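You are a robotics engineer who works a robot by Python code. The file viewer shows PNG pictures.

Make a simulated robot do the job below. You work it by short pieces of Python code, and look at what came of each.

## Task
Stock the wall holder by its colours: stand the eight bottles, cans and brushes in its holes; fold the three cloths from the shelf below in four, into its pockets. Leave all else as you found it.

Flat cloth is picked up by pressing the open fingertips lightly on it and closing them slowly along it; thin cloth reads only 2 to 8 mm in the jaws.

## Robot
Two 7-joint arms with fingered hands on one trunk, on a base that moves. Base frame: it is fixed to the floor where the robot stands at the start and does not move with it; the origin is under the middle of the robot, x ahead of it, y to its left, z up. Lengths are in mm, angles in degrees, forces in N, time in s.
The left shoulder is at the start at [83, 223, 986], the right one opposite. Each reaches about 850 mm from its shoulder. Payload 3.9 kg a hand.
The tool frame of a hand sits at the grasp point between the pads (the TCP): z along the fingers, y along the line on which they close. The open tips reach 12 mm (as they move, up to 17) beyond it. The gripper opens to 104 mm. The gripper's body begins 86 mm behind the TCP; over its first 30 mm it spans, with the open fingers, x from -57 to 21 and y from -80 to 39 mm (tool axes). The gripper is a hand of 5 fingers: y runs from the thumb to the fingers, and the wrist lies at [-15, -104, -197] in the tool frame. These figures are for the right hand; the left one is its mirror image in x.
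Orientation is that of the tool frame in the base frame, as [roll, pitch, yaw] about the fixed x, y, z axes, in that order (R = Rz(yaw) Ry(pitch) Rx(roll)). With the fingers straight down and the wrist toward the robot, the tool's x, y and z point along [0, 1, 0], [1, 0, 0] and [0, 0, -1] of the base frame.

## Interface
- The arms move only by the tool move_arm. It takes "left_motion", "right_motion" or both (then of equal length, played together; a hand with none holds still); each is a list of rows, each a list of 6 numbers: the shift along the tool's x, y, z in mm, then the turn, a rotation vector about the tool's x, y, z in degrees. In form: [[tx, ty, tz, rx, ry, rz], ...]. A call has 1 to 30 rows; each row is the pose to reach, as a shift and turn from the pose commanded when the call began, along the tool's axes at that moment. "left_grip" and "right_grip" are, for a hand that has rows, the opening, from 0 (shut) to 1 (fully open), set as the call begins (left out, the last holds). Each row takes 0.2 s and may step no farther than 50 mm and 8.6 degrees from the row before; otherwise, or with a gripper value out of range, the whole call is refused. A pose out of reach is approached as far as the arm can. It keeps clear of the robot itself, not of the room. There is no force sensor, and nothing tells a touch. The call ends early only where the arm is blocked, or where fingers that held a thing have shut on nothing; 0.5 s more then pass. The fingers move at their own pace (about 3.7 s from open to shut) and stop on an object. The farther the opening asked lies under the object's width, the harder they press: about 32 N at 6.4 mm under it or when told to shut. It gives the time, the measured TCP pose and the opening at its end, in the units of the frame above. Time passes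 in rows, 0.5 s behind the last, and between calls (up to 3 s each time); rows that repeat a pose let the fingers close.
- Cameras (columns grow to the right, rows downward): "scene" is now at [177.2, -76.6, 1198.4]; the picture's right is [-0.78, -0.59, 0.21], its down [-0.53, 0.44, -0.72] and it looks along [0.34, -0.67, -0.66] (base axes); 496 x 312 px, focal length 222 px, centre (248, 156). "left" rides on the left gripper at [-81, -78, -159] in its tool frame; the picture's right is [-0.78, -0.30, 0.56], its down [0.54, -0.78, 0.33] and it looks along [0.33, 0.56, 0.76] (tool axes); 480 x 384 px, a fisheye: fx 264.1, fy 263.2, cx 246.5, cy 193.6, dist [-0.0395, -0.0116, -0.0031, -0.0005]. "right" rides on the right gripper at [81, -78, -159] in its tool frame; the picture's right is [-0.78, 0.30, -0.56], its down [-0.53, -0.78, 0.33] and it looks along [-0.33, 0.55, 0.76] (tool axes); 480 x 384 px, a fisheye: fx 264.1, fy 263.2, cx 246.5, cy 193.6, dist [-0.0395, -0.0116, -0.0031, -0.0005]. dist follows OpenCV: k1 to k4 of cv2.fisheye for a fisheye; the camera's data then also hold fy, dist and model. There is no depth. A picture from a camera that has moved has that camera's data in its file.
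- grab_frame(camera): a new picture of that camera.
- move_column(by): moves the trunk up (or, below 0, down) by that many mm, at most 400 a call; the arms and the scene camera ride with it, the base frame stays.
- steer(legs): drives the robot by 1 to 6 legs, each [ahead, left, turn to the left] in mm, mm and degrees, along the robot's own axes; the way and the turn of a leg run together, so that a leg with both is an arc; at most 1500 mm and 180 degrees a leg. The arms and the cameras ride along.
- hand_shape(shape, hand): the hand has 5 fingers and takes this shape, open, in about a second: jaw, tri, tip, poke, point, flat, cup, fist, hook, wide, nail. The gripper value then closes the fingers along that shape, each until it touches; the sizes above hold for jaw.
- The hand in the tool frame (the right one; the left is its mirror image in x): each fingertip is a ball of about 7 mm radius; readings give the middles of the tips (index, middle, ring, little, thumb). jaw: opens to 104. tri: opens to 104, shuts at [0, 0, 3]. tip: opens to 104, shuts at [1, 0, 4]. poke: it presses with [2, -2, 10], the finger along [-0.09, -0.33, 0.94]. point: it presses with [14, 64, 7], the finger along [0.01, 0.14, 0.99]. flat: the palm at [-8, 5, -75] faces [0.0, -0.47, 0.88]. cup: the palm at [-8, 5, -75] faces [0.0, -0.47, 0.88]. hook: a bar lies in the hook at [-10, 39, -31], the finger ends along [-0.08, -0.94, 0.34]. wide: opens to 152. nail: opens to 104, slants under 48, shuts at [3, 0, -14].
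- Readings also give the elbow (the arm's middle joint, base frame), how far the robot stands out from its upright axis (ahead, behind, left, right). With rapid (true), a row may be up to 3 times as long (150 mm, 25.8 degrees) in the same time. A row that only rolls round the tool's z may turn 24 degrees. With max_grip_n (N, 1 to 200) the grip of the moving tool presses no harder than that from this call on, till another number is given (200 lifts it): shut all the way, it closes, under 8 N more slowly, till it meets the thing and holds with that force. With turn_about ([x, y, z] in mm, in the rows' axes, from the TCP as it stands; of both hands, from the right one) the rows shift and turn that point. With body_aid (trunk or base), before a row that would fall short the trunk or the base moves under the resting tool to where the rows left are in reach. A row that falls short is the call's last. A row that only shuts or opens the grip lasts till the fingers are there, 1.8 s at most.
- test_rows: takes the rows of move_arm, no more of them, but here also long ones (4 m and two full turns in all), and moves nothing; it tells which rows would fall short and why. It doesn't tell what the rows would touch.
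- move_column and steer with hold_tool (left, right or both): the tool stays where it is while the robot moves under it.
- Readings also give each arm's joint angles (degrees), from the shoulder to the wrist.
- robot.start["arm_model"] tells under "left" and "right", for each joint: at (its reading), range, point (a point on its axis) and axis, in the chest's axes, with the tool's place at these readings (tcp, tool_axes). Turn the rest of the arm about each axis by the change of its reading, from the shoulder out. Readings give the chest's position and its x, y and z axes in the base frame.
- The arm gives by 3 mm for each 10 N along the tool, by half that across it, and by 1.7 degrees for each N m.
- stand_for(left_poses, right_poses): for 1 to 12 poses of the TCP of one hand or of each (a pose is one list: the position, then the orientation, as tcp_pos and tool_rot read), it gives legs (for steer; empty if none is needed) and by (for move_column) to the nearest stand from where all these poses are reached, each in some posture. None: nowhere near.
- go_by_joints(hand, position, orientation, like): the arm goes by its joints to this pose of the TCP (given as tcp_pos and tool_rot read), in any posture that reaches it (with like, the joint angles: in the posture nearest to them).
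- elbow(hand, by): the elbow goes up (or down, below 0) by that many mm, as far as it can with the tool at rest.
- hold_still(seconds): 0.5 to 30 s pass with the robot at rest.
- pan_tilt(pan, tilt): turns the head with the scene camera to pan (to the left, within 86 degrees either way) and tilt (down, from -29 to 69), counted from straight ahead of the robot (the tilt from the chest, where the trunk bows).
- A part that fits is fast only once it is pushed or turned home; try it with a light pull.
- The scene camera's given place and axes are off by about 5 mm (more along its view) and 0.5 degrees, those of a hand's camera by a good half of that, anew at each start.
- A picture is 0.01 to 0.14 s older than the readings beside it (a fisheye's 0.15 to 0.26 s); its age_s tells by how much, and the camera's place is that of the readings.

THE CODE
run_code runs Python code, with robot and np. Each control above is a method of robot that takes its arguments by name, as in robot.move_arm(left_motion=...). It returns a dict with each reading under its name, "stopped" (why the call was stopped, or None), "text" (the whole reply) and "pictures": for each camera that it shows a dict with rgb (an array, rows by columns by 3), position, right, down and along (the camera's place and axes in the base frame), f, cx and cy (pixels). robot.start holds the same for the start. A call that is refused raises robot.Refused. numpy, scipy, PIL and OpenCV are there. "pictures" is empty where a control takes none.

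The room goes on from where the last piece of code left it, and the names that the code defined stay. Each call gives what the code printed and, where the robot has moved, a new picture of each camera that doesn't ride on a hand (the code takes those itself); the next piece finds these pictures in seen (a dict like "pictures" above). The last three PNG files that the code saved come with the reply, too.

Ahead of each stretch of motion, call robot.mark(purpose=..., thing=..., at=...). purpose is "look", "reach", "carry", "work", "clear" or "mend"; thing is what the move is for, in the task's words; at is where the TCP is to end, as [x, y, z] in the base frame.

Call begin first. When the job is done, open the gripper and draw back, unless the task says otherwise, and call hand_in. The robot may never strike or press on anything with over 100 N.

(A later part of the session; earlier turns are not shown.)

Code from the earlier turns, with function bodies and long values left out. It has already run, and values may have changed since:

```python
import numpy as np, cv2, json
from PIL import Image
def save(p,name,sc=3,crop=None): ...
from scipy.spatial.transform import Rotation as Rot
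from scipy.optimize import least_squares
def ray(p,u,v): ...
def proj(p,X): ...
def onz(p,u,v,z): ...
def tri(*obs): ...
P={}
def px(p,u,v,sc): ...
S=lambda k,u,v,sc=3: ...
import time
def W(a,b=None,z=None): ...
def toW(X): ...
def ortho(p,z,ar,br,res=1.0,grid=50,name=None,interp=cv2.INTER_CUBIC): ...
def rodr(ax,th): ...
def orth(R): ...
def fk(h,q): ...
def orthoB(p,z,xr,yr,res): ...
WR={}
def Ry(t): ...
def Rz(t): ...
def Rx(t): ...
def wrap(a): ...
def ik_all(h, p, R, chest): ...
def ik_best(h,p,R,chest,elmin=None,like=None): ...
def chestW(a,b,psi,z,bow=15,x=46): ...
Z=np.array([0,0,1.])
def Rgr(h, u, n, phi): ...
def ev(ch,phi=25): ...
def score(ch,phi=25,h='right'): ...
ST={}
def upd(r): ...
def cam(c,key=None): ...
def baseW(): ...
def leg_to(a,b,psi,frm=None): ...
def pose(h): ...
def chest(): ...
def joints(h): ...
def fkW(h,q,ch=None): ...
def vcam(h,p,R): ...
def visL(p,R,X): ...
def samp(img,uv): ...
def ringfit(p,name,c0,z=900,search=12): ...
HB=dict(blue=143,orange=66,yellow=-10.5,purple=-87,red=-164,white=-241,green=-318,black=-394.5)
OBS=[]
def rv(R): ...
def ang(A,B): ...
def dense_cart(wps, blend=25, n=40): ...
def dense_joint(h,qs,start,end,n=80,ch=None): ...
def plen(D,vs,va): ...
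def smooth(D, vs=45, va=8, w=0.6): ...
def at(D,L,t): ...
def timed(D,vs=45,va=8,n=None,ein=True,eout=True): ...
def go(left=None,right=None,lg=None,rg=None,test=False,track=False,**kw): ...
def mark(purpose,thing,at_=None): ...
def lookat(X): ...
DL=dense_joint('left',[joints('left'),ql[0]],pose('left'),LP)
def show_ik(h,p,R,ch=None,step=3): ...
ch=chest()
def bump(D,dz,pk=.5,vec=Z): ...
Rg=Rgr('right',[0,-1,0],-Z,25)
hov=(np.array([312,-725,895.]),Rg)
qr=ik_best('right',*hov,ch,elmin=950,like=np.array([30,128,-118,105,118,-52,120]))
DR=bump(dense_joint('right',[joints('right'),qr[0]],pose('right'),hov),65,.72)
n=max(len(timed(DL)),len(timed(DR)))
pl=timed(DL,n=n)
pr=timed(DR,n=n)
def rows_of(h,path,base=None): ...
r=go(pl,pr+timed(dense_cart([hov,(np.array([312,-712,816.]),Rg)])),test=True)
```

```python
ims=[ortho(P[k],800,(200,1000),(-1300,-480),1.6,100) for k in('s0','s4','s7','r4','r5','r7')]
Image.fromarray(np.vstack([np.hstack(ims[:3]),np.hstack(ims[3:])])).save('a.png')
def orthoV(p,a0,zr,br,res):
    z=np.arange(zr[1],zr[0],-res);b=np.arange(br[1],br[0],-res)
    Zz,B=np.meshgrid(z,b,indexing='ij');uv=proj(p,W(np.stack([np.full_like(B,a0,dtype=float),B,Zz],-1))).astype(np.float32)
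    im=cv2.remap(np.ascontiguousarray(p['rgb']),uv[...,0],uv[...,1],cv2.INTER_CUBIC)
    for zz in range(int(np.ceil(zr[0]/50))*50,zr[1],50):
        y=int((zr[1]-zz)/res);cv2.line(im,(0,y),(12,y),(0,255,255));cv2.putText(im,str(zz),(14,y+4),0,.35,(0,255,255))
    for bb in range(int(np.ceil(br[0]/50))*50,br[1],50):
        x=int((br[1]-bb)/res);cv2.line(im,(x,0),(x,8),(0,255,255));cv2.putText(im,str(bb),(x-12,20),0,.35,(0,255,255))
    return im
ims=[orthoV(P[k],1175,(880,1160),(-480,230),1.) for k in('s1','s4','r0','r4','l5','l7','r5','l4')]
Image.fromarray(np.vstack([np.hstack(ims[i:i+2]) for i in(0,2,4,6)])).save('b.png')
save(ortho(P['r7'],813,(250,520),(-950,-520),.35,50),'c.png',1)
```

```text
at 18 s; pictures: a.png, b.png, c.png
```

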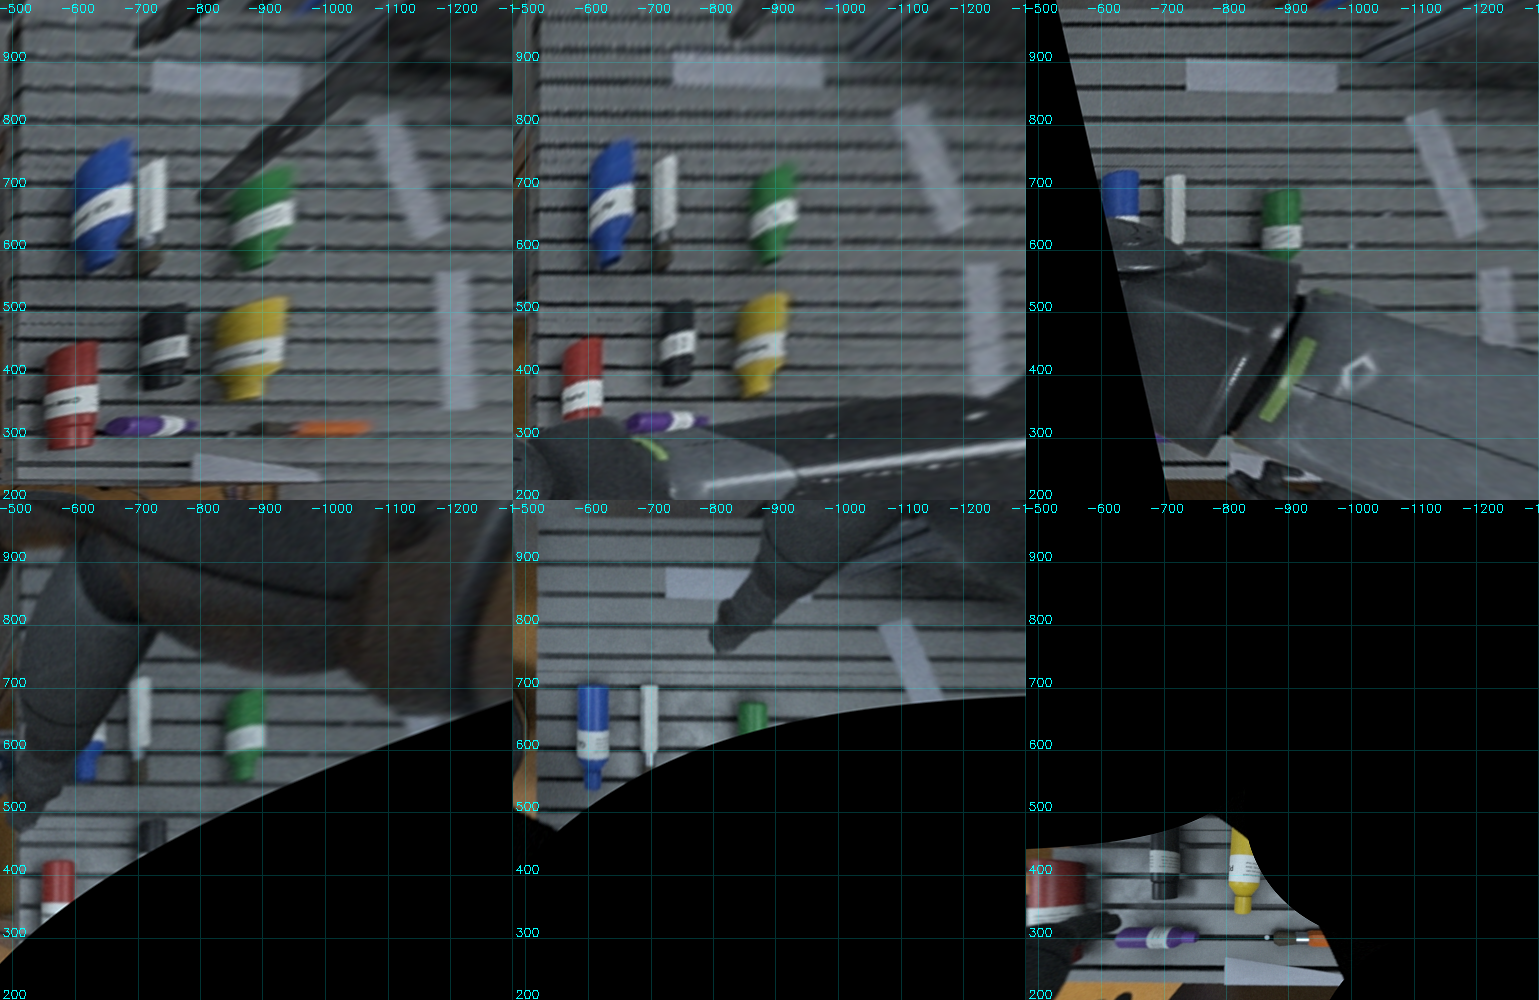

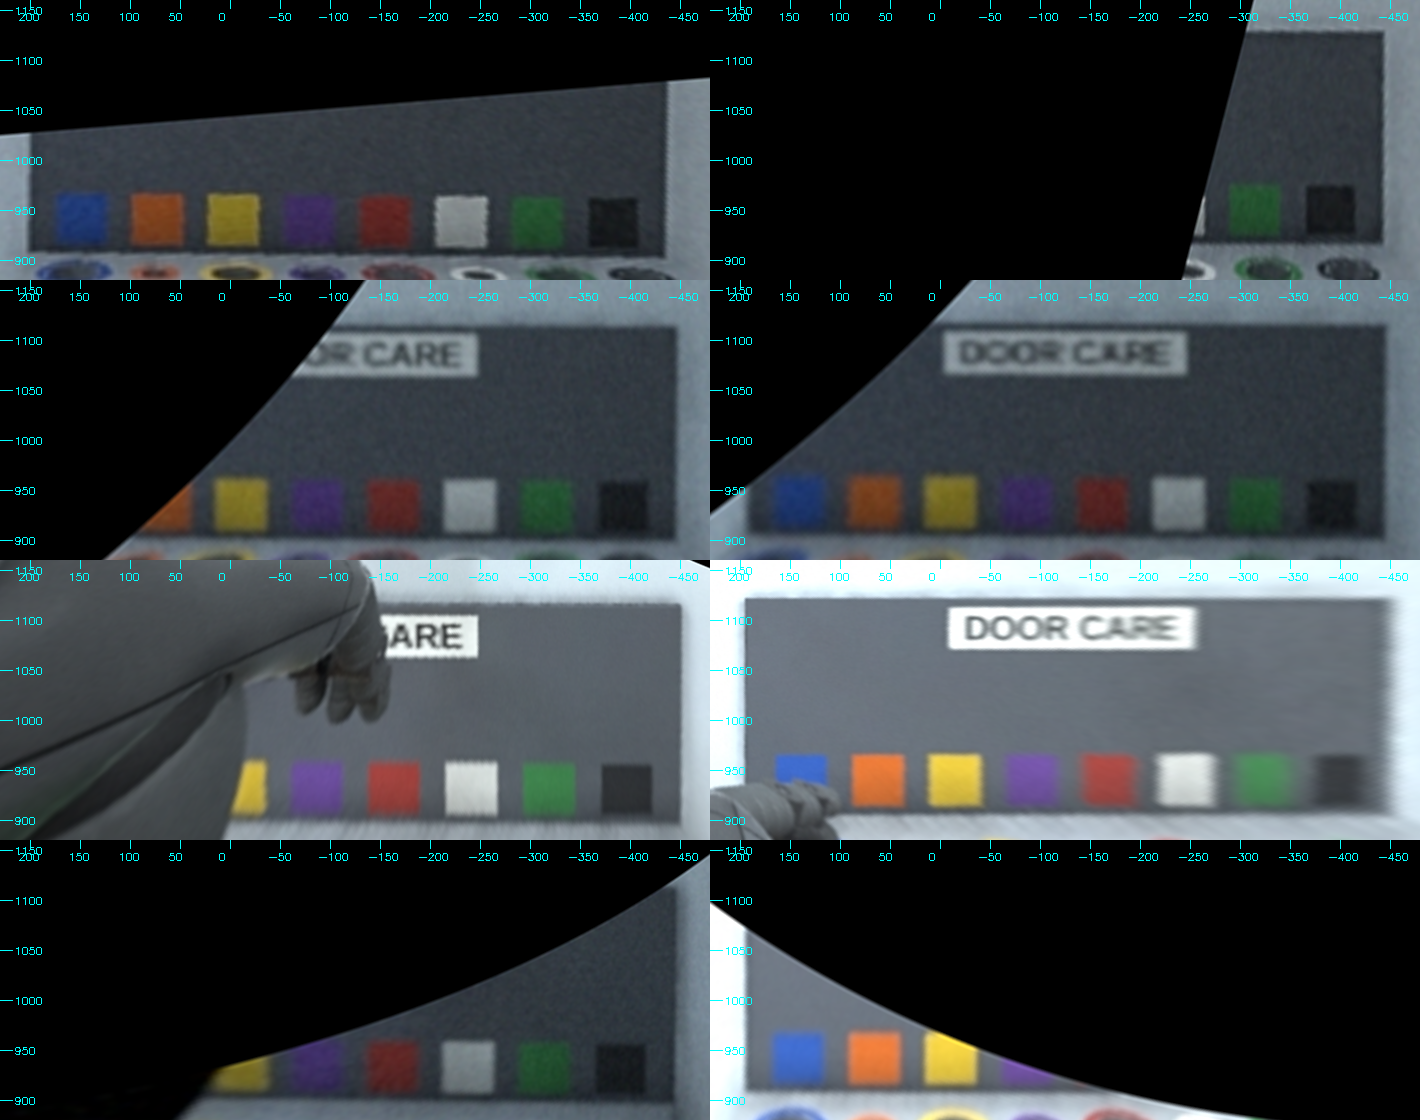

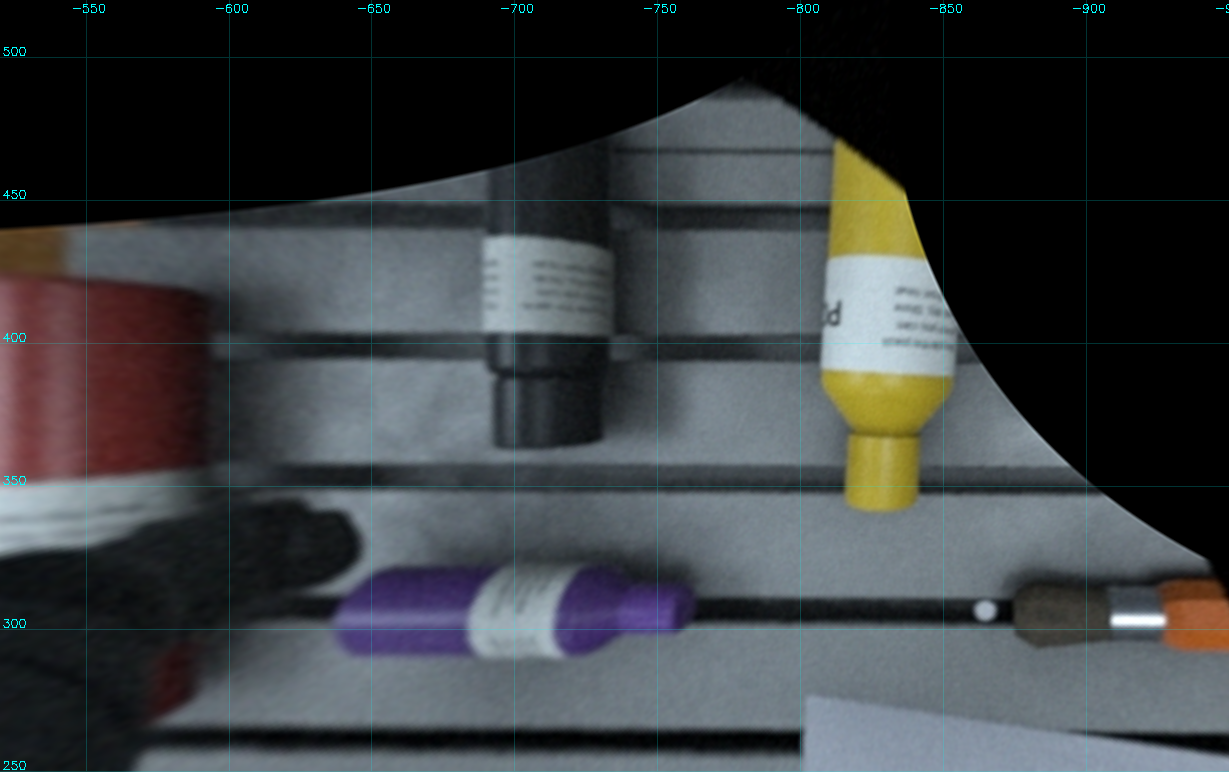

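```python
CAL={c:np.zeros(6) for c in('scene','left','right')}
def corr(p,cal=None,extra=None):
    if isinstance(p,str): p=P[p]
    c=(cal or CAL)[p['cam']]
    if extra is not None: c=c+extra
    if '_R' not in p: p['_R']=orth(np.stack([p['right'],p['down'],p['along']],1))
    R=p['_R']@Rot.from_rotvec(c[3:],degrees=True).as_matrix()
    d=dict(p);d.update(position=np.array(p['position'])+p['_R']@c[:3],right=R[:,0],down=R[:,1],along=R[:,2]);return d
def gray(p): return p['rgb'].astype(np.float32)@np.array([.3,.59,.11],np.float32)
def patch(p,X,pl,hs,res=1.):
    g=np.arange(-hs,hs+.01,res);U,V=np.meshgrid(g,g,indexing='ij')
    e1,e2=((1,0,0),(0,1,0)) if pl=='z' else ((0,0,1),(0,1,0))
    G=np.array(X)+U[...,None]*e1+V[...,None]*e2;uv=proj(p,W(G)).astype(np.float32)
    h,w=p['rgb'].shape[:2];m=len(g)//2
    ok=(uv[m,m,0]>6)&(uv[m,m,0]<w-7)&(uv[m,m,1]>6)&(uv[m,m,1]<h-7)
    J=np.stack([uv[m+1,m]-uv[m-1,m],uv[m,m+1]-uv[m,m-1]],1)/2/res
    return cv2.remap(gray(p),uv[...,0],uv[...,1],cv2.INTER_CUBIC,borderMode=cv2.BORDER_REPLICATE),ok,J,np.array([e1,e2])
def blurby(im,J,sig):
    Ji=np.linalg.inv(J);C=Ji@Ji.T*sig**2+np.eye(2)*.05;k=min(int(3*np.sqrt(C.diagonal().max()))+1,15);g=np.arange(-k,k+1);U,V=np.meshgrid(g,g,indexing='ij');D=np.stack([U,V],-1)
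    K=np.exp(-.5*np.einsum('...i,ij,...j',D,np.linalg.inv(C),D));return cv2.filter2D(im,-1,(K/K.sum()).astype(np.float32),borderType=cv2.BORDER_REPLICATE)
SG={'s':.6,'l':.6,'r':.9}
def match(X,pl,hs,ref,k,sr):
    A,ok,JA,E=patch(corr(ref),X,pl,hs+10);B,ok,JB,_=patch(corr(k),X,pl,hs+sr)
    if not ok: return None
    A=blurby(A,JB,SG[k[0]])[10:-10,10:-10];B=blurby(B,JA,SG[ref[0]])
    r=cv2.matchTemplate(B,np.ascontiguousarray(A),cv2.TM_CCOEFF_NORMED);i,j=np.unravel_index(r.argmax(),r.shape)
    if i in(0,r.shape[0]-1) or j in(0,r.shape[1]-1): return None
    di=.5*(r[i-1,j]-r[i+1,j])/(r[i-1,j]-2*r[i,j]+r[i+1,j]);dj=.5*(r[i,j-1]-r[i,j+1])/(r[i,j-1]-2*r[i,j]+r[i,j+1])
    d=np.array([i+di-sr,j+dj-sr]);return proj(corr(k),W(np.array(X)+d@E)),r[i,j],d
FE={'T1a':([897,-722,800],'z',22,'r5','s0 s3 s4 s7'),'T1b':([847,-722,800],'z',22,'r5','s0 s3 s4 s7'),'T1c':([852,-977,800],'z',22,'s7','s4 s3'),
'T2':([805,-1088,800],'z',40,'r5','s0 s3 s4 s7'),'T2e':([630,-1188,800],'z',40,'s7','s0 s3 s4'),'T3':([262,-797,800],'z',22,'r7','s0 s3'),'dot':([300,-866,800],'z',10,'r7','s0 s3'),
'LBr':([1175,-235,1086],'a',32,'l5','r0 r4 l7'),'LBl':([1175,-25,1092],'a',32,'l7','r4'),'BTR':([1175,-449,1117],'a',25,'l5','r0 r4 s3 s4'),
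'S_orange':([1175,62,939],'a',33,'l7','s0 s1 r4 l4'),'S_yellow':([1175,-15,939],'a',33,'l7','s0 s1 r0 r4'),'S_white':([1175,-241,932],'a',33,'l5','s0 s1 r0 r4 r5 l7'),
'S_green':([1175,-318,932],'a',33,'l5','s0 s1 r0 r4 r5 l7 s4'),'S_black':([1175,-396,932],'a',33,'l5','s0 s1 r0 r4 r5 s3 s4'),
'PAINT':([862,-150,872],'a',22,'l0','s0 s1 r0 r4 l4'),'GLASS':([862,100,872],'a',22,'l0','s1 r4 l4 s2'),'TRIM':([862,-345,872],'a',22,'s1','s0 s3 s4 r0'),
'shirtN':([541,325,800],'z',30,'s1','s2 l0 l4 r4'),'shirtF':([1030,330,800],'z',30,'l4','s2 l0'),
'clothB':([870,-203,562],'z',25,'l0','s0 s1 r0 r4 l4'),'clothG':([850,-15,562],'z',20,'l0','s0 s1 r0 r4 l4 s2'),'clothB2':([870,-35,562],'z',18,'l0','s0 s1 r0 r4 l4 s2')}
XP={}
def run_match(sr,verbose=True,thr=.8):
    O=[]
    for n,(X,pl,hs,ref,ks) in FE.items():
        uv0=REFUV.setdefault(n,proj(corr(ref),W(X)));Xc=XP.get(n,np.array(X,float))
        o,d=ray(corr(ref),*uv0);o=toW(o);d=toW(d);i=2 if pl=='z' else 0;Xc=o+d*(Xc[i]-o[i])/d[i]
        O.append((ref,n,*uv0,.2));t=n+': '
        for k in ks.split():
            m=match(Xc,pl,hs,ref,k,sr)
            if m is None: t+=f'{k} - ';continue
            t+=f'{k} {m[2]} {m[1]:.2f} '
            if m[1]>thr: O.append((k,n,*m[0],.3))
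        if verbose: print(t)
    return O
REFUV={}
OM=run_match(32)
o='l7'
for n in 'blue orange yellow purple red'.split():
    c,uv,f=ringfit(P['l7'],n,(1115,HB[n]-6));o+=f' {n[:3]} {c} {f:.2f}';OBS.append(('l7','H_'+n,uv[0],uv[1],.2))
print(o)
```

```text
T1a: s0 [ 11.1 -16.5] 0.86 s3 [ 19.6 -10.5] 0.96 s4 [ 23.8 -14.5] 0.94 s7 [ 13.4 -12. ] 0.98 
T1b: s0 [8.3 3.7] 0.96 s3 [18.9 -8.8] 0.98 s4 [ 21.2 -10.2] 0.98 s7 [ 11.9 -11.7] 0.98 
T1c: s4 [8.2 0.3] 0.99 s3 [ 3.  -5.7] 0.90 
T2: s0 [ 9.5 -1.8] 0.98 s3 [ 19.3 -20.9] 0.97 s4 [ 24.6 -25. ] 0.98 s7 [ 15.7 -22.6] 0.97 
T2e: s0 [-5.2 24.2] 0.98 s3 [4.2 3.2] 0.98 s4 [7.4 0.3] 0.98 
T3: s0 [ 5.6 10.5] 0.97 s3 [ 8.1 -2. ] 0.96 
dot: s0 [ 6.8 13.1] 0.85 s3 [ 11.7 -25.1] 0.90 
LBr: r0 [0.6 1. ] 0.96 r4 [2.2 1.9] 0.96 l7 [ 7.9 -5.6] 0.95 
LBl: r4 [-4.6  5. ] 0.98 
BTR: r0 [-3.3  5.2] 0.99 r4 [-2.2  6.6] 0.99 s3 [7.9 8.5] 0.98 s4 [10.8  9. ] 0.98 
S_orange: s0 [5.3 3.9] 0.94 s1 [ 1.4 10.8] 0.97 r4 [-0.5  3.8] 0.97 l4 [2.  3.8] 0.99 
S_yellow: s0 [4.7 5.2] 0.99 s1 [ 0.7 11.5] 0.98 r0 [-4.2  3.8] 0.99 r4 [-1.7  4.8] 0.99 
S_white: s0 [12.   5.1] 0.99 s1 [ 6.8 10.6] 0.99 r0 [2.8 1.9] 0.99 r4 [4.7 3.1] 0.99 r5 [1.4 3.4] 0.99 l7 [ 8.6 -4.2] 0.99 
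S_green: s0 [12.   5.9] 0.93 s1 [ 6.5 11.5] 0.93 r0 [ 2.8 -0.3] 0.90 r4 [5.  1.9] 0.91 r5 [1.  4.5] 0.94 l7 [ 9.8 -8.2] 0.97 s4 [19.1  2.3] 0.92 
S_black: s0 [12.1  8.6] 0.99 s1 [ 6.1 13.8] 0.98 r0 [2.5 3.4] 0.99 r4 [4.6 5.1] 0.99 r5 [0.6 6.3] 0.99 s3 [16.   6.3] 0.98 s4 [19.3  6.3] 0.98 
PAINT: s0 [3.8 5. ] 0.97 s1 [-0.4 11.3] 0.96 r0 [-6.2  1.7] 0.99 r4 [-3.9  1.9] 0.96 l4 [1.4 1.8] 0.99 
GLASS: s1 [1.8 8.9] 0.89 r4 [-1.8 -0.3] 0.93 l4 [2.3 0.9] 0.95 s2 [-4.4 11.6] 0.81 
TRIM: s0 [ 5.  -4.9] 0.99 s3 [ 8.9 -8.2] 0.99 s4 [12.8 -8.3] 0.99 r0 [ -5.7 -11.1] 0.98 
shirtN: s2 [-7.8  2.8] 1.00 l0 - l4 [-6.5 -8.3] 0.99 r4 [ -5.2 -11.2] 1.00 
shirtF: s2 [-11.4   7.1] 0.90 l0 [-0.7 -1.6] 1.00 
clothB: s0 [9.5 5.8] 0.99 s1 [ 2.2 13.4] 0.99 r0 [-5.2  2.2] 0.99 r4 [-0.5  3.3] 0.99 l4 [2.2 1.8] 1.00 
clothG: s0 [9.2 5. ] 0.99 s1 [ 2.8 12. ] 0.99 r0 [-4.9  0.4] 1.00 r4 [-0.5  3.2] 0.99 l4 [2.3 1.7] 1.00 s2 [-8.2 15.1] 0.99 
clothB2: s0 [10.1  5.2] 0.99 s1 [ 4.4 12.9] 0.99 r0 [-5.4  0.3] 1.00 r4 [-1.  3.] 1.00 l4 [1.9 1.3] 1.00 s2 [-8.6 15.7] 0.99 
l7 blu [1116.7  133.7] 23.90 ora [1118.1   56.2] 0.22 yel [1118.2  -22.5] 0.59 pur [1118.4 -101.1] 0.21 red [1118.6 -179.7] 0.34
at 18 s; pictures: none, as the robot has not moved
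```

```python
OBS=[o for o in OBS if not(o[0]=='l7' and o[1]=='H_blue')]
PE={}
def bundle(O,verbose=True):
    names=sorted({o[1] for o in O if sum(x[1]==o[1] for x in O)>1});O=[o for o in O if o[1] in names];pics=sorted({o[0] for o in O})
    X0=[XP[n] if n in XP else toW(tri(*[(corr(o[0]),o[2],o[3]) for o in O if o[1]==n])[0]) for n in names]
    cams=list(CAL);npt=len(names)*3
    byp={k:(np.array([names.index(o[1]) for o in O if o[0]==k]),np.array([o[2:5] for o in O if o[0]==k])) for k in pics}
    sig={'scene':np.array([4,4,7,.5,.5,.5]),'left':np.array([2.5,2.5,3.5,.3,.3,.3]),'right':np.array([2.5,2.5,3.5,.3,.3,.3])}
    sp=np.array([.6,.6,.6,.06,.06,.06])
    hi=[names.index('H_'+n) for n in HB if 'H_'+n in names];ti=[i for i,n in enumerate(names) if n[0]=='T' and n!='TRIM']
    si=[i for i,n in enumerate(names) if n[:2] in('S_','LB')]
    def f(x,ret=False):
        X=x[:npt].reshape(-1,3);cal={c:x[npt+6*i:npt+6*i+6] for i,c in enumerate(cams)};E=x[npt+18:].reshape(-1,6);r=[];det={}
        for j,k in enumerate(pics):
            idx,ob=byp[k];e=(proj(corr(k,cal,E[j]),W(X[idx]))-ob[:,:2]);det[k]=e;e=e/ob[:,2:]
            n=np.linalg.norm(e,axis=1,keepdims=True)+1e-9;r.append((e/n*np.sqrt(4*np.log1p(n*n/4))).ravel())
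        if ret: return X,cal,E,det
        for c in cams:r.append(cal[c]/sig[c])
        r.append((E/sp).ravel())
        H=X[hi];r.append((H[:,2]-H[:,2].mean())/.05);r.append(np.diff(H[:,:2],2,axis=0).ravel()/.05)
        r.append((X[ti,2]-X[ti,2].mean())/.2)
        dirn=(H[0]-H[-1])/np.linalg.norm(H[0]-H[-1]);aa=X[si]@[dirn[1],-dirn[0],0];r.append((aa-aa.mean())/.2)
        return np.concatenate(r)
    x0=np.r_[np.ravel(X0),np.ravel([CAL[c] for c in cams]),np.ravel([PE.get(k,np.zeros(6)) for k in pics])]
    sol=least_squares(f,x0,x_scale='jac',max_nfev=40)
    X,cal,E,det=f(sol.x,True);sd=np.sqrt(np.diag(np.linalg.inv(sol.jac.T@sol.jac)))
    for c in cams: CAL[c]=cal[c].copy()
    for j,k in enumerate(pics):PE[k]=E[j].copy()
    for i,n in enumerate(names):XP[n]=X[i].copy()
    if verbose:
        for i,c in enumerate(cams):print(c,['%.2f'%v for v in cal[c]],['%.2f'%v for v in sd[npt+6*i:npt+6*i+6]])
        print({k:round(float(np.median(np.linalg.norm(det[k],axis=1))),2) for k in pics})
        print('outliers',[(k,names[i],e.round(1).tolist()) for k in pics for i,e in zip(byp[k][0],det[k]) if np.linalg.norm(e)>1])
        for i,n in enumerate(names):
            if verbose>1 or n[0] in'HT':print(n,X[i],sd[3*i:3*i+3])
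t0=time.time();bundle(OBS+OM,False);OM=run_match(10,False,.88);bundle(OBS+OM,2);print(time.time()-t0)
```

```text
scene ['4.52', '3.01', '-6.03', '-0.25', '0.24', '-0.28'] ['0.96', '1.21', '0.74', '0.07', '0.06', '0.05']
left ['-2.47', '-0.58', '2.29', '-0.16', '0.09', '0.26'] ['1.02', '1.22', '0.95', '0.08', '0.09', '0.07']
right ['3.88', '-2.88', '-4.45', '-0.20', '-0.16', '-0.22'] ['1.09', '0.93', '0.85', '0.08', '0.08', '0.07']
{'l0': 0.07, 'l4': 0.12, 'l5': 0.09, 'l7': 0.11, 'r0': 0.15, 'r4': 0.12, 'r5': 0.1, 'r7': 0.03, 's0': 0.1, 's1': 0.1, 's2': 0.12, 's3': 0.07, 's4': 0.14, 's7': 0.1}
outliers [('l5', 'BTR', [-0.7, 0.9]), ('s3', 'T1c', [-1.2, -0.0])]
BTR [1172.8 -442.1 1117.5] [1.8 1.2 1.1]
GLASS [863.7 102.4 868.7] [2.  0.9 1.6]
H_black [1109.2 -390.3  904.4] [1.2 0.9 0.7]
H_blue [1112.8  142.   904.4] [1.5 0.8 0.7]
H_green [1109.7 -314.3  904.4] [1.2 0.9 0.7]
H_orange [1112.3   65.9  904.4] [1.4 0.8 0.7]
H_purple [1111.3  -86.2  904.4] [1.3 0.8 0.7]
H_red [1110.7 -162.2  904.4] [1.2 0.8 0.7]
H_white [1110.2 -238.2  904.4] [1.2 0.9 0.7]
H_yellow [1111.8  -10.1  904.4] [1.3 0.8 0.7]
LBl [1172.   -20.8 1089.2] [1.4 1.1 0.9]
LBr [1170.6 -233.2 1090.6] [1.3 1.  0.8]
PAINT [ 861.7 -147.9  869.6] [1.5 0.8 1.1]
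S_black [1169.6 -390.2  939.8] [1.2 1.  0.8]
S_green [1170.  -314.7  939.5] [1.3 1.  0.9]
S_orange [1172.6   65.3  938.1] [1.5 0.9 0.8]
S_white [1170.6 -238.4  939.3] [1.3 0.9 0.8]
S_yellow [1172.1  -10.8  938. ] [1.4 0.9 0.8]
T1a [ 897.6 -724.2  799.2] [1. 1. 1.]
T1b [ 847.1 -724.   799.1] [0.9 1.  1. ]
T1c [ 838.4 -965.5  799.2] [1.4 1.8 1.1]
T2 [  805.7 -1096.3   799.2] [1.1 1.7 1.1]
T2e [  618.  -1175.7   799.2] [1.3 2.2 1.1]
T3 [ 258.2 -797.5  799.2] [0.8 1.1 1. ]
TRIM [ 859.7 -355.2  872.3] [2.1 1.2 1.3]
clothB [ 868.1 -200.4  559.8] [1.8 0.9 2. ]
clothB2 [868.  -32.3 560. ] [1.8 0.8 1.9]
clothG [848.1 -12.5 559.8] [1.8 0.8 2. ]
shirtF [1029.7  330.4  796.5] [3.9 1.8 2.7]
shirtN [534.4 318.3 798.5] [1.5 1.5 1.9]
7.6616291999816895
at 18 s; pictures: none, as the robot has not moved
```

```python
ZT=799.6;ZH=904.7
def C(k): return corr(k,None,PE.get(k))
def unit(v): v=np.array(v,float);return v/np.linalg.norm(v)
def sil(p,B,u,r,ss):
    o=toW(p['position']);A=B+np.outer(ss,u);v=o-A;v-=np.outer(v@u,u);d=np.linalg.norm(v,axis=1,keepdims=True);v/=d
    t=np.cross(u,v);c=r/d;sn=np.sqrt(1-c*c)
    return A+r*(c*v+sn*t),A+r*(c*v-sn*t)
def edge(p,uv,nr,rg=3.,img=None):
    img=p['rgb'].astype(float) if img is None else img
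    t=np.arange(-rg-1,rg+1.01,.25);tg=np.stack([-nr[:,1],nr[:,0]],1)
    pr=sum(samp(img,uv[:,None]+t[None,:,None]*nr[:,None]+o*tg[:,None]) for o in(-1,0,1))/3
    from scipy.ndimage import gaussian_filter1d
    g=gaussian_filter1d(pr,2.,axis=1,order=1);Y=g@[.3,.59,.11];g=np.sqrt(Y**2+.15*((g-Y[...,None])**2).sum(-1))[:,4:-4];t=t[4:-4]
    i=np.clip(g.argmax(1),1,len(t)-2);k=np.arange(len(i));a,b,c=g[k,i-1],g[k,i],g[k,i+1]
    return t[i]+.25*np.clip(.5*(a-c)/(a-2*b+c-1e-9),-1,1),b*4
def circ(B,u,r,n=48):
    e1=unit(np.cross(u,[.3,.5,.81]));e2=np.cross(u,e1);t=np.linspace(0,2*np.pi,n+1)
    return B+r*(np.outer(np.cos(t),e1)+np.outer(np.sin(t),e2))
def cylfit(views,B,u,r,table=False,fixr=False,prior=None,rg=(4,2.5,1.5,1.5),verbose=True):
    # views: list of (camera, s values, sides)
    B=np.array(B,float);u=unit(u);B0=B.copy();u0=u.copy();r0=r
    e1=unit(np.cross(u,Z if abs(u[2])<.8 else [1,0,0]));e2=np.cross(u,e1);sm=np.mean([np.mean(v[1]) for v in views])
    def un(x):
        uu=unit(u0+x[2]*e1/100+x[3]*e2/100);return B0+sm*u0+x[0]*e1+x[1]*e2-sm*uu,uu,r0+x[4]
    x=np.zeros(5)
    for g in rg:
        B,u,r=un(x);M=[]
        for p,ss,sides in views:
            ss=np.array(ss,float);S_=sil(p,B,u,r,ss);S2=sil(p,B,u,r,ss+1)
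            for sd in sides:
                uv=proj(p,W(S_[sd]));tg=proj(p,W(S2[sd]))-uv;tg/=np.linalg.norm(tg,axis=1,keepdims=True);nr=np.stack([-tg[:,1],tg[:,0]],1)
                d,w=edge(p,uv,nr,g);M.append((p,ss,sd,uv+d[:,None]*nr,nr,np.clip(w/10,.1,1)))
        def f(x):
            B,u,r=un(x);res=[((proj(p,W(sil(p,B,u,r,ss)[sd]))-m)*nr).sum(1)*w/.3 for p,ss,sd,m,nr,w in M]
            res.append(x/np.array(prior or[8,8,6,6,4]))
            if table:res.append([(B[2]-ZT-r)/.1,u[2]/.002])
            if fixr:res.append([x[4]/.02])
            return np.concatenate(res)
        so=least_squares(f,x,loss='soft_l1');x=so.x
    B,u,r=un(x)
    if verbose: print('B',B,'u',np.round(u*100,1),'d %.1f'%(2*r),'res %.2f'%np.median(np.abs(so.fun)*.3),'sd',np.sqrt(np.diag(np.linalg.inv(so.jac.T@so.jac))))
    return B,u,r
def overlay(p,curves,name=None,sc=5,box=None,pad=25,size=None):
    uvs=[proj(p,W(np.atleast_2d(c))) for c in curves];al=np.vstack(uvs);h,w=p['rgb'].shape[:2]
    if box is None:
        al=al[(np.abs(al)<1000).all(1)]
        box=(int(np.clip(al[:,0].min()-pad,0,w-20)),int(np.clip(al[:,1].min()-pad,0,h-20)),int(np.clip(al[:,0].max()+pad,20,w)),int(np.clip(al[:,1].max()+pad,20,h)))
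    if size: sc=size/max(box[2]-box[0],box[3]-box[1])
    im=p['rgb'][box[1]:box[3],box[0]:box[2]].astype(float);g=min(2.5,235/np.percentile(im,98));im=np.clip(im*max(g,1),0,255).astype(np.uint8)
    im=cv2.resize(im,None,fx=sc,fy=sc,interpolation=cv2.INTER_CUBIC)
    for uv in uvs:
        q=((uv-box[:2]+.5)*sc-.5)
        for x,y in q[(np.abs(q)<5000).all(1)]: cv2.circle(im,(int(round(x*8)),int(round(y*8))),9 if len(uv)>1 else 24,(0,255,255) if len(uv)>1 else (255,0,255),-1,cv2.LINE_AA,3)
    if name:Image.fromarray(im).save(name)
    return im
def cylcurves(p,B,u,r,rings,L):
    a,b=sil(p,B,u,r,np.arange(0,L,4.));return [a,b]+[circ(B+s_*u,u,rr or r,32) for s_,rr in rings]
def tile(ims,name,cols=None):
    cols=cols or len(ims);rows=[ims[i:i+cols] for i in range(0,len(ims),cols)]
    rows=[np.hstack([np.pad(i,((0,max(x.shape[0] for x in r)-i.shape[0]),(0,4),(0,0))) for i in r]) for r in rows];w=max(r.shape[1] for r in rows)
    Image.fromarray(np.vstack([np.pad(r,((0,4),(0,w-r.shape[1]),(0,0))) for r in rows])).save(name)
p=C('r7')
B,u,r=cylfit([(p,np.arange(8,68,3),(0,1))],[304,-651,814],[0,-1,0],14,table=True)
tp,tR=pose('right')
tips=[tp+tR@t for t in np.array(ST['right_fingertips'])]
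overlay(p,cylcurves(p,B,u,r,[(0,0),(45,0),(73,0),(108,8)],80)+[circ(tips[i],unit(tips[i]-toW(p['position'])),7,20) for i in(0,1,4)],'a.png',8)
Bk=cylfit([(p,np.arange(5,90,4),(0,1))],[485,-708,817],[-1,0,0],17,table=True)
By=cylfit([(p,np.arange(45,105,4),(0,1))],[495,-830,822],[-1,0,0],22,table=True)
Bb=cylfit([(C('r5'),np.arange(5,105,4),(0,1))],[705,-606,823],[-1,0,0],24,table=True)
```

```text
B [ 305.  -651.   814.3] u [  -0.4 -100.     0. ] d 29.3 res 0.14 sd [0.1 0.1 0.4 0.2 0.1]
B [ 485.  -712.3  817.5] u [-100.    -2.8    0. ] d 35.7 res 0.25 sd [0.2 0.1 0.5 0.2 0.1]
B [ 494.7 -823.4  820.1] u [-99.6  -9.1   0. ] d 41.1 res 0.16 sd [0.2 0.2 1.4 0.2 0.1]
B [ 705.  -606.6  823.4] u [-100.     0.5    0. ] d 47.7 res 0.22 sd [0.1 0.2 0.4 0.2 0.1]
at 18 s; pictures: a.png
```

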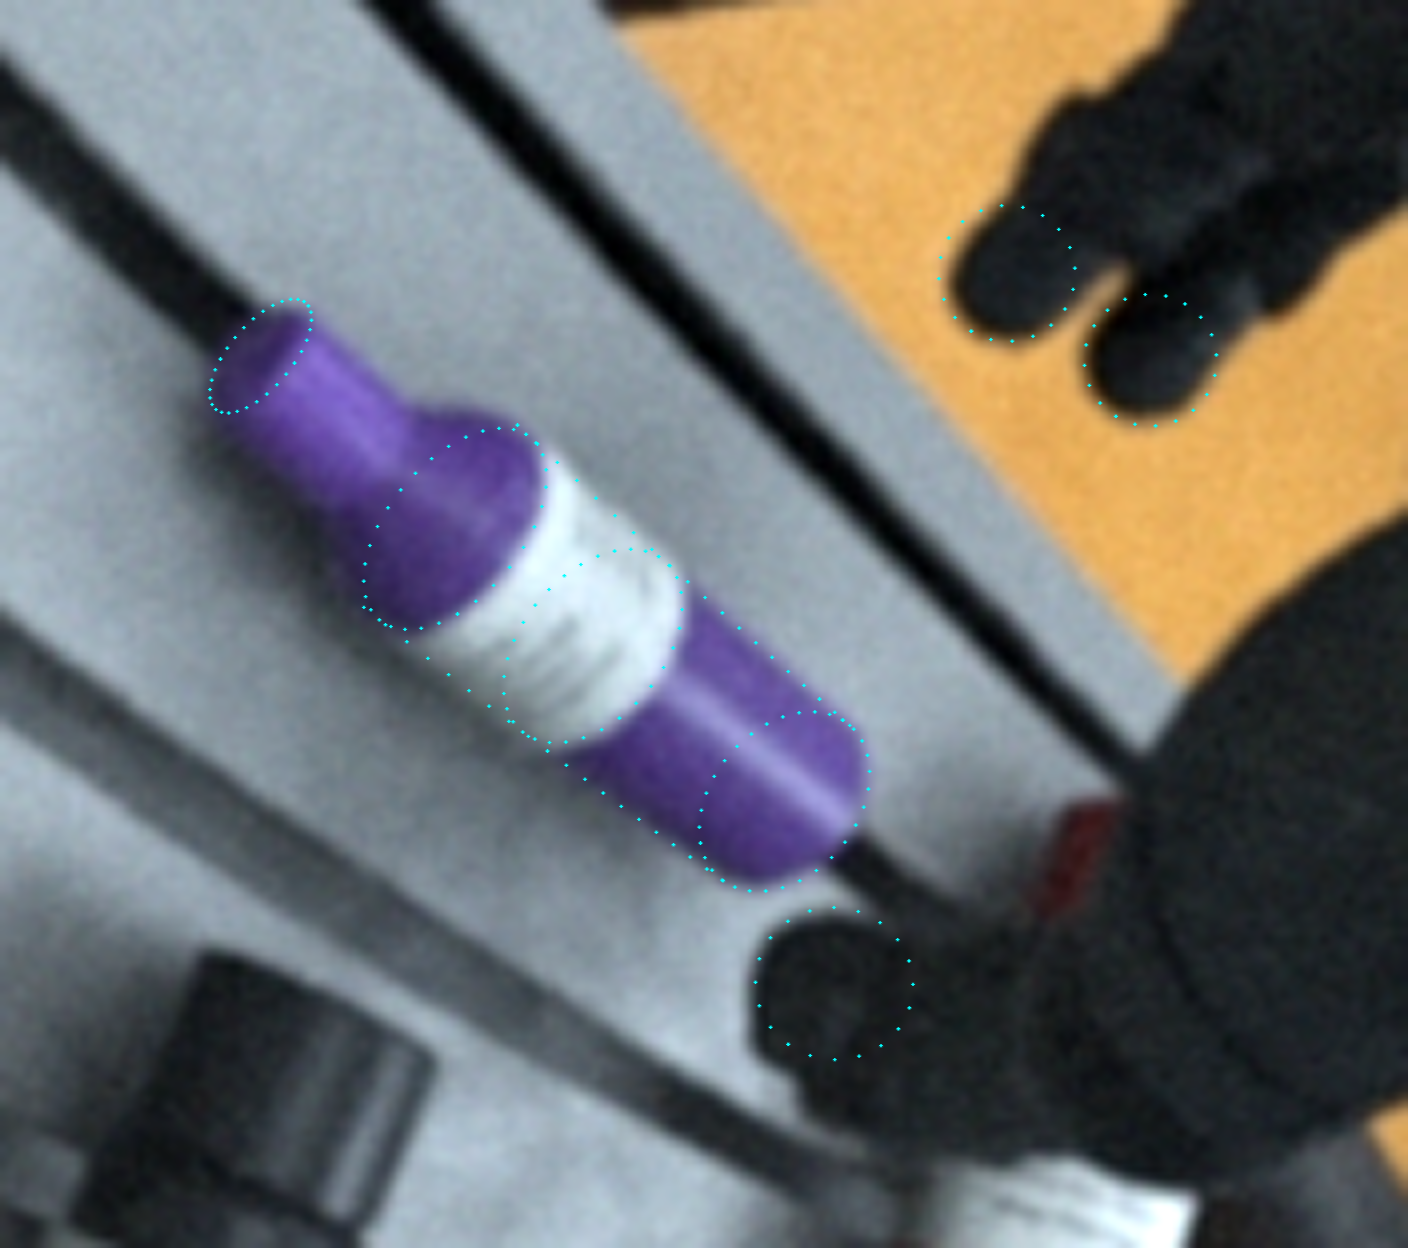

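```python
def line(h,*wps,vs=40,va=7,sm=True,start=None,**kw):
    st=start or pose(h);W_=[st];
    for w in wps:
        W_.append((np.array(w[0],float),w[1]) if isinstance(w,tuple) else (np.array(w,float),W_[-1][1]))
    D=dense_cart(W_)
    if sm and len(W_)>2: D=smooth(D,vs,va)
    return timed(D,vs,va,**kw)
def grip(h,g,n=1,**kw):
    a={h+'_motion':[[0]*6]*n,h+'_grip':float(g)};r=upd(robot.move_arm(**a,**kw));print(h,'w',ST[h+'_grip_width'],np.array(ST[h+'_fingertips'])[[0,1,4]].tolist(),'t',ST['time_s']);return r
G=(np.array([304.8,-713,817.6]),Rg)
mark('reach','purple bottle',G[0])
go(right=line('right',(G[0]+[0,-4,25],Rg),G,vs=22),rg=.47)
print(ST['right_fingertips'])
grip('right',0,max_grip_n=25)
cam('right','r8');p=C('r8')
overlay(p,cylcurves(p,B,u,r,[(0,0),(45,0),(73,0),(107,8)],80),'a.png',5,pad=50)
Gp=pose('right')
```

```text
right at [ 304.9 -713.7  816.7] err [ 0.1 -0.7 -0.9] 0.1 w 47.8 q [  36.4  127.  -120.8  101.8  114.2  -55.5  121.1] t 20.0
[[7.6, 30.8, 3.6], [-9.1, 31.7, 4.0], [-25.4, -6.5, -55.1], [-36.9, -7.9, -62.0], [0.4, -32.0, 2.7]]
right w 18.7 [[8.9, 15.2, 3.6], [-9.7, 15.9, 3.8], [1.1, -22.0, 3.1]] t 22.0
at 22 s; pictures: scene, a.png
```

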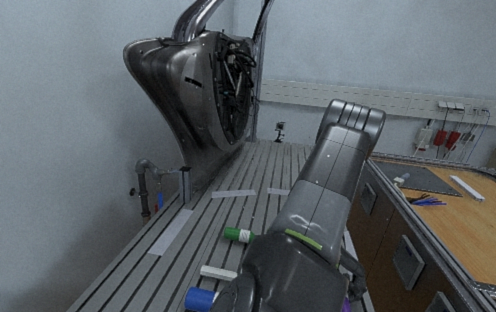

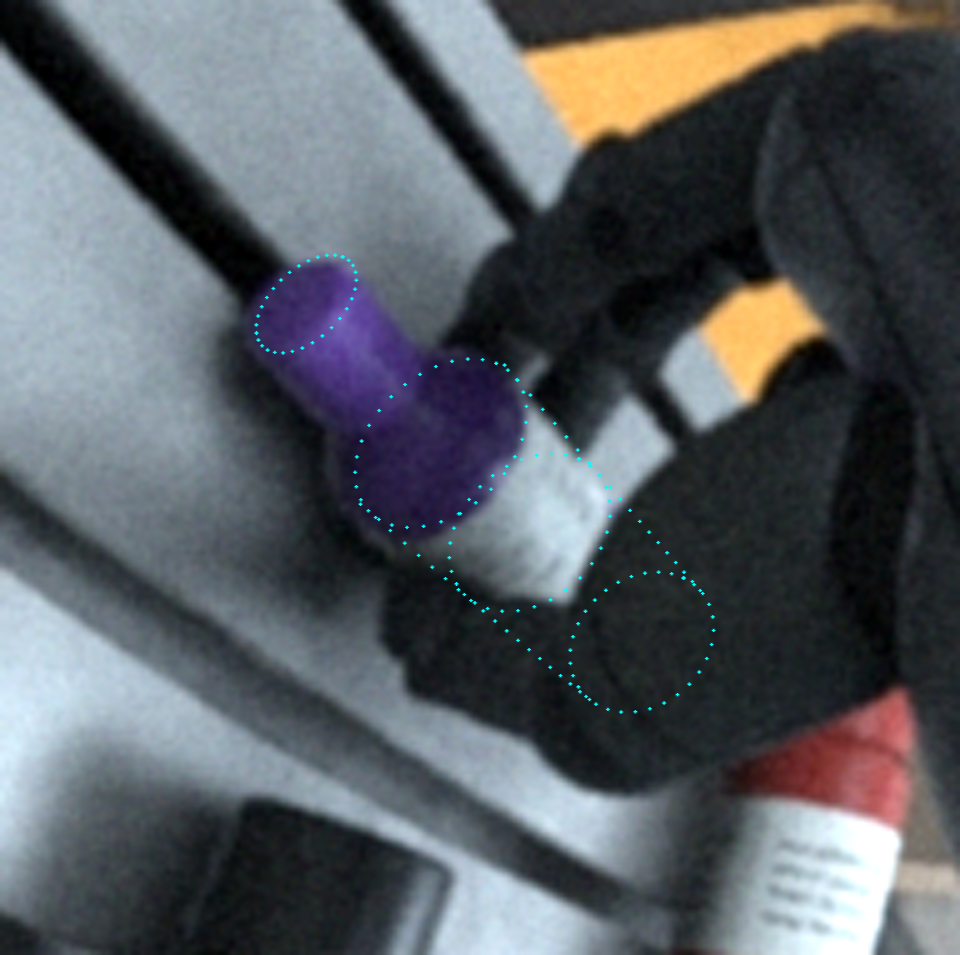

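```python
def hole(n): X=XP['H_'+n].copy();X[2]=ZH;return X
def inhand(h,B,u,ps=None):
    p,R=ps or pose(h);return R.T@(B-p),R.T@u
def place_pose(h,IH,X,yaw,up=Z):
    Bt,ut=IH;n=Rz(np.radians(yaw))@[1,0,0];n=unit(n-up*(n@up))
    nt=unit(Z-ut*(Z@ut));R=np.stack([up,n,np.cross(up,n)],1)@np.stack([ut,nt,np.cross(ut,nt)],1).T
    return np.array(X)-R@Bt,R
IH=inhand('right',B+[3,0,0],u);print(IH)
H1=place_pose('right',IH,hole('purple')+[0,0,20],35);print(H1[0])
show_ik('right',*H1,step=1)
lift=(Gp[0]+[0,0,70],Gp[1]);ql=ik_best('right',*lift,ch,like=joints('right'))[0]
qh=ik_best('right',H1[0]+[-30,0,25],H1[1],ch,elmin=930,like=np.array([60,5,-62,85,-17,-80,147]))[0];print(ql,qh)
D=dense_joint('right',[ql,qh],lift,(H1[0]+[-30,0,25],H1[1]))
for d in D[::5]: print(d[0],d[0]+d[1]@IH[0],d[0]+d[1]@WR['right'])
```

```text
(array([-55.3,  -3.4,  29.2]), array([ 0.9,  0. , -0.4]))
[1110.4  -90.6  987.1]
    [ 46.  -9. -43.  90. -30. -78. 121.] [ 743. -319.  900.] 14
    [ 48.  -7. -47.  90. -27. -80. 125.] [ 756. -334.  909.] 16
    [ 52.  -4. -51.  90. -23. -82. 129.] [ 768. -349.  920.] 19
    [ 55.  -1. -56.  90. -20. -84. 133.] [ 780. -362.  933.] 22
    [ 58.   1. -60.  90. -16. -85. 137.] [ 791. -373.  947.] 24
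    [ 62.   3. -64.  90. -12. -86. 141.] [ 802. -383.  963.] 26
    [ 66.   4. -69.  90.  -9. -87. 146.] [ 812. -392.  981.] 26
    [ 70.   6. -74.  90.  -5. -87. 150.] [ 820. -399. 1000.] 22
    [ 74.   7. -79.  90.  -1. -88. 155.] [ 828. -404. 1019.] 17
    [ 78.   7. -83.  90.   3. -88. 159.] [ 834. -407. 1040.] 13
    [ 82.   7. -88.  90.   7. -87. 163.] [ 840. -409. 1061.] 9
    [ 86.   7. -93.  90.  11. -87. 168.] [ 844. -408. 1082.] 4
    [ 109.   -0. -122.   90.   32.  -77. -168.] [ 839. -369. 1204.] 4
    [ 112.   -2. -126.   90.   35.  -74. -164.] [ 834. -357. 1222.] 8
    [ 116.   -5. -130.   90.   38.  -72. -160.] [ 827. -344. 1237.] 12
    [ 119.   -8. -134.   90.   41.  -69. -157.] [ 820. -329. 1252.] 13
    [ 121.  -10. -138.   90.   44.  -66. -153.] [ 811. -314. 1264.] 9
    [ 124.  -14. -142.   90.   47.  -63. -150.] [ 801. -297. 1275.] 5
    [ 46.  -9. -43.  90. 150.  78. -59.] [ 743. -319.  900.] 14
    [ 48.  -7. -47.  90. 153.  80. -55.] [ 756. -334.  909.] 11
    [ 52.  -4. -51.  90. 157.  82. -51.] [ 768. -349.  920.] 7
    [  98.    5. -108.   90. -158.   83.    0.] [ 848. -396. 1146.] 6
    [ 102.    4. -113.   90. -154.   81.    4.] [ 846. -389. 1166.] 10
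    [ 105.    2. -117.   90. -151.   79.    8.] [ 843. -380. 1186.] 13
    [ 109.   -0. -122.   90. -148.   77.   12.] [ 839. -369. 1204.] 16
    [ 112.   -2. -126.   90. -145.   74.   16.] [ 834. -357. 1222.] 19
    [ 116.   -5. -130.   90. -142.   72.   20.] [ 827. -344. 1237.] 17
    [ 119.   -8. -134.   90. -139.   69.   23.] [ 820. -329. 1252.] 13
    [ 121.  -10. -138.   90. -136.   66.   27.] [ 811. -314. 1264.] 9
    [ 124.  -14. -142.   90. -133.   63.   30.] [ 801. -297. 1275.] 5
[  23.3  135.2 -113.7  105.7  122.9  -55.6  111.2] [ 58.7   0.4 -60.   97.2 -16.1 -92.6 135. ]
[ 304.7 -713.4  887.5] [ 308.  -651.   884.3] [ 409.  -782.8 1072.8]
[ 329.4 -711.3  842.2] [ 320.5 -649.6  847.3] [ 450.3 -782.6 1016.3]
[ 361.6 -708.5  796.7] [ 340.2 -650.9  808.3] [ 495.8 -771.9  963.9]
[ 402.6 -703.1  751.4] [ 369.4 -652.3  766.9] [ 544.5 -751.1  917.5]
[ 453.3 -692.5  707.7] [ 409.7 -650.8  724. ] [ 595.  -720.8  878.5]
[ 513.8 -674.6  667.8] [ 461.6 -643.2  681.9] [ 645.8 -682.   848.2]
[ 582.9 -647.4  634.6] [ 524.5 -626.7  643.7] [ 695.3 -636.   827.6]
[ 658.3 -609.9  611.4] [ 596.6 -599.5  612.9] [ 742.1 -584.1  817.2]
[ 737.1 -561.9  601.1] [ 675.  -560.7  593.3] [ 784.6 -527.9  817. ]
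[ 815.5 -504.7  606.1] [ 755.9 -510.8  588. ] [ 821.6 -468.9  826.8]
[ 889.5 -440.3  627.8] [ 835.  -451.4  599. ] [ 851.8 -408.9  846. ]
[ 955.1 -371.7  666.1] [ 908.  -385.4  627.2] [ 874.5 -349.3  873.6]
[1009.2 -302.4  720. ] [ 971.1 -316.2  672.2] [ 889.1 -291.7  908.3]
[1049.2 -236.   786.8] [1021.3 -247.4  732. ] [ 895.2 -237.4  949. ]
[1074.  -175.7  863.3] [1056.7 -182.8  803.6] [ 892.9 -187.5  994. ]
[1083.4 -124.2  945.3] [1076.4 -125.3  883.1] [ 882.5 -142.9 1041.8]
at 22 s; pictures: none, as the robot has not moved
```

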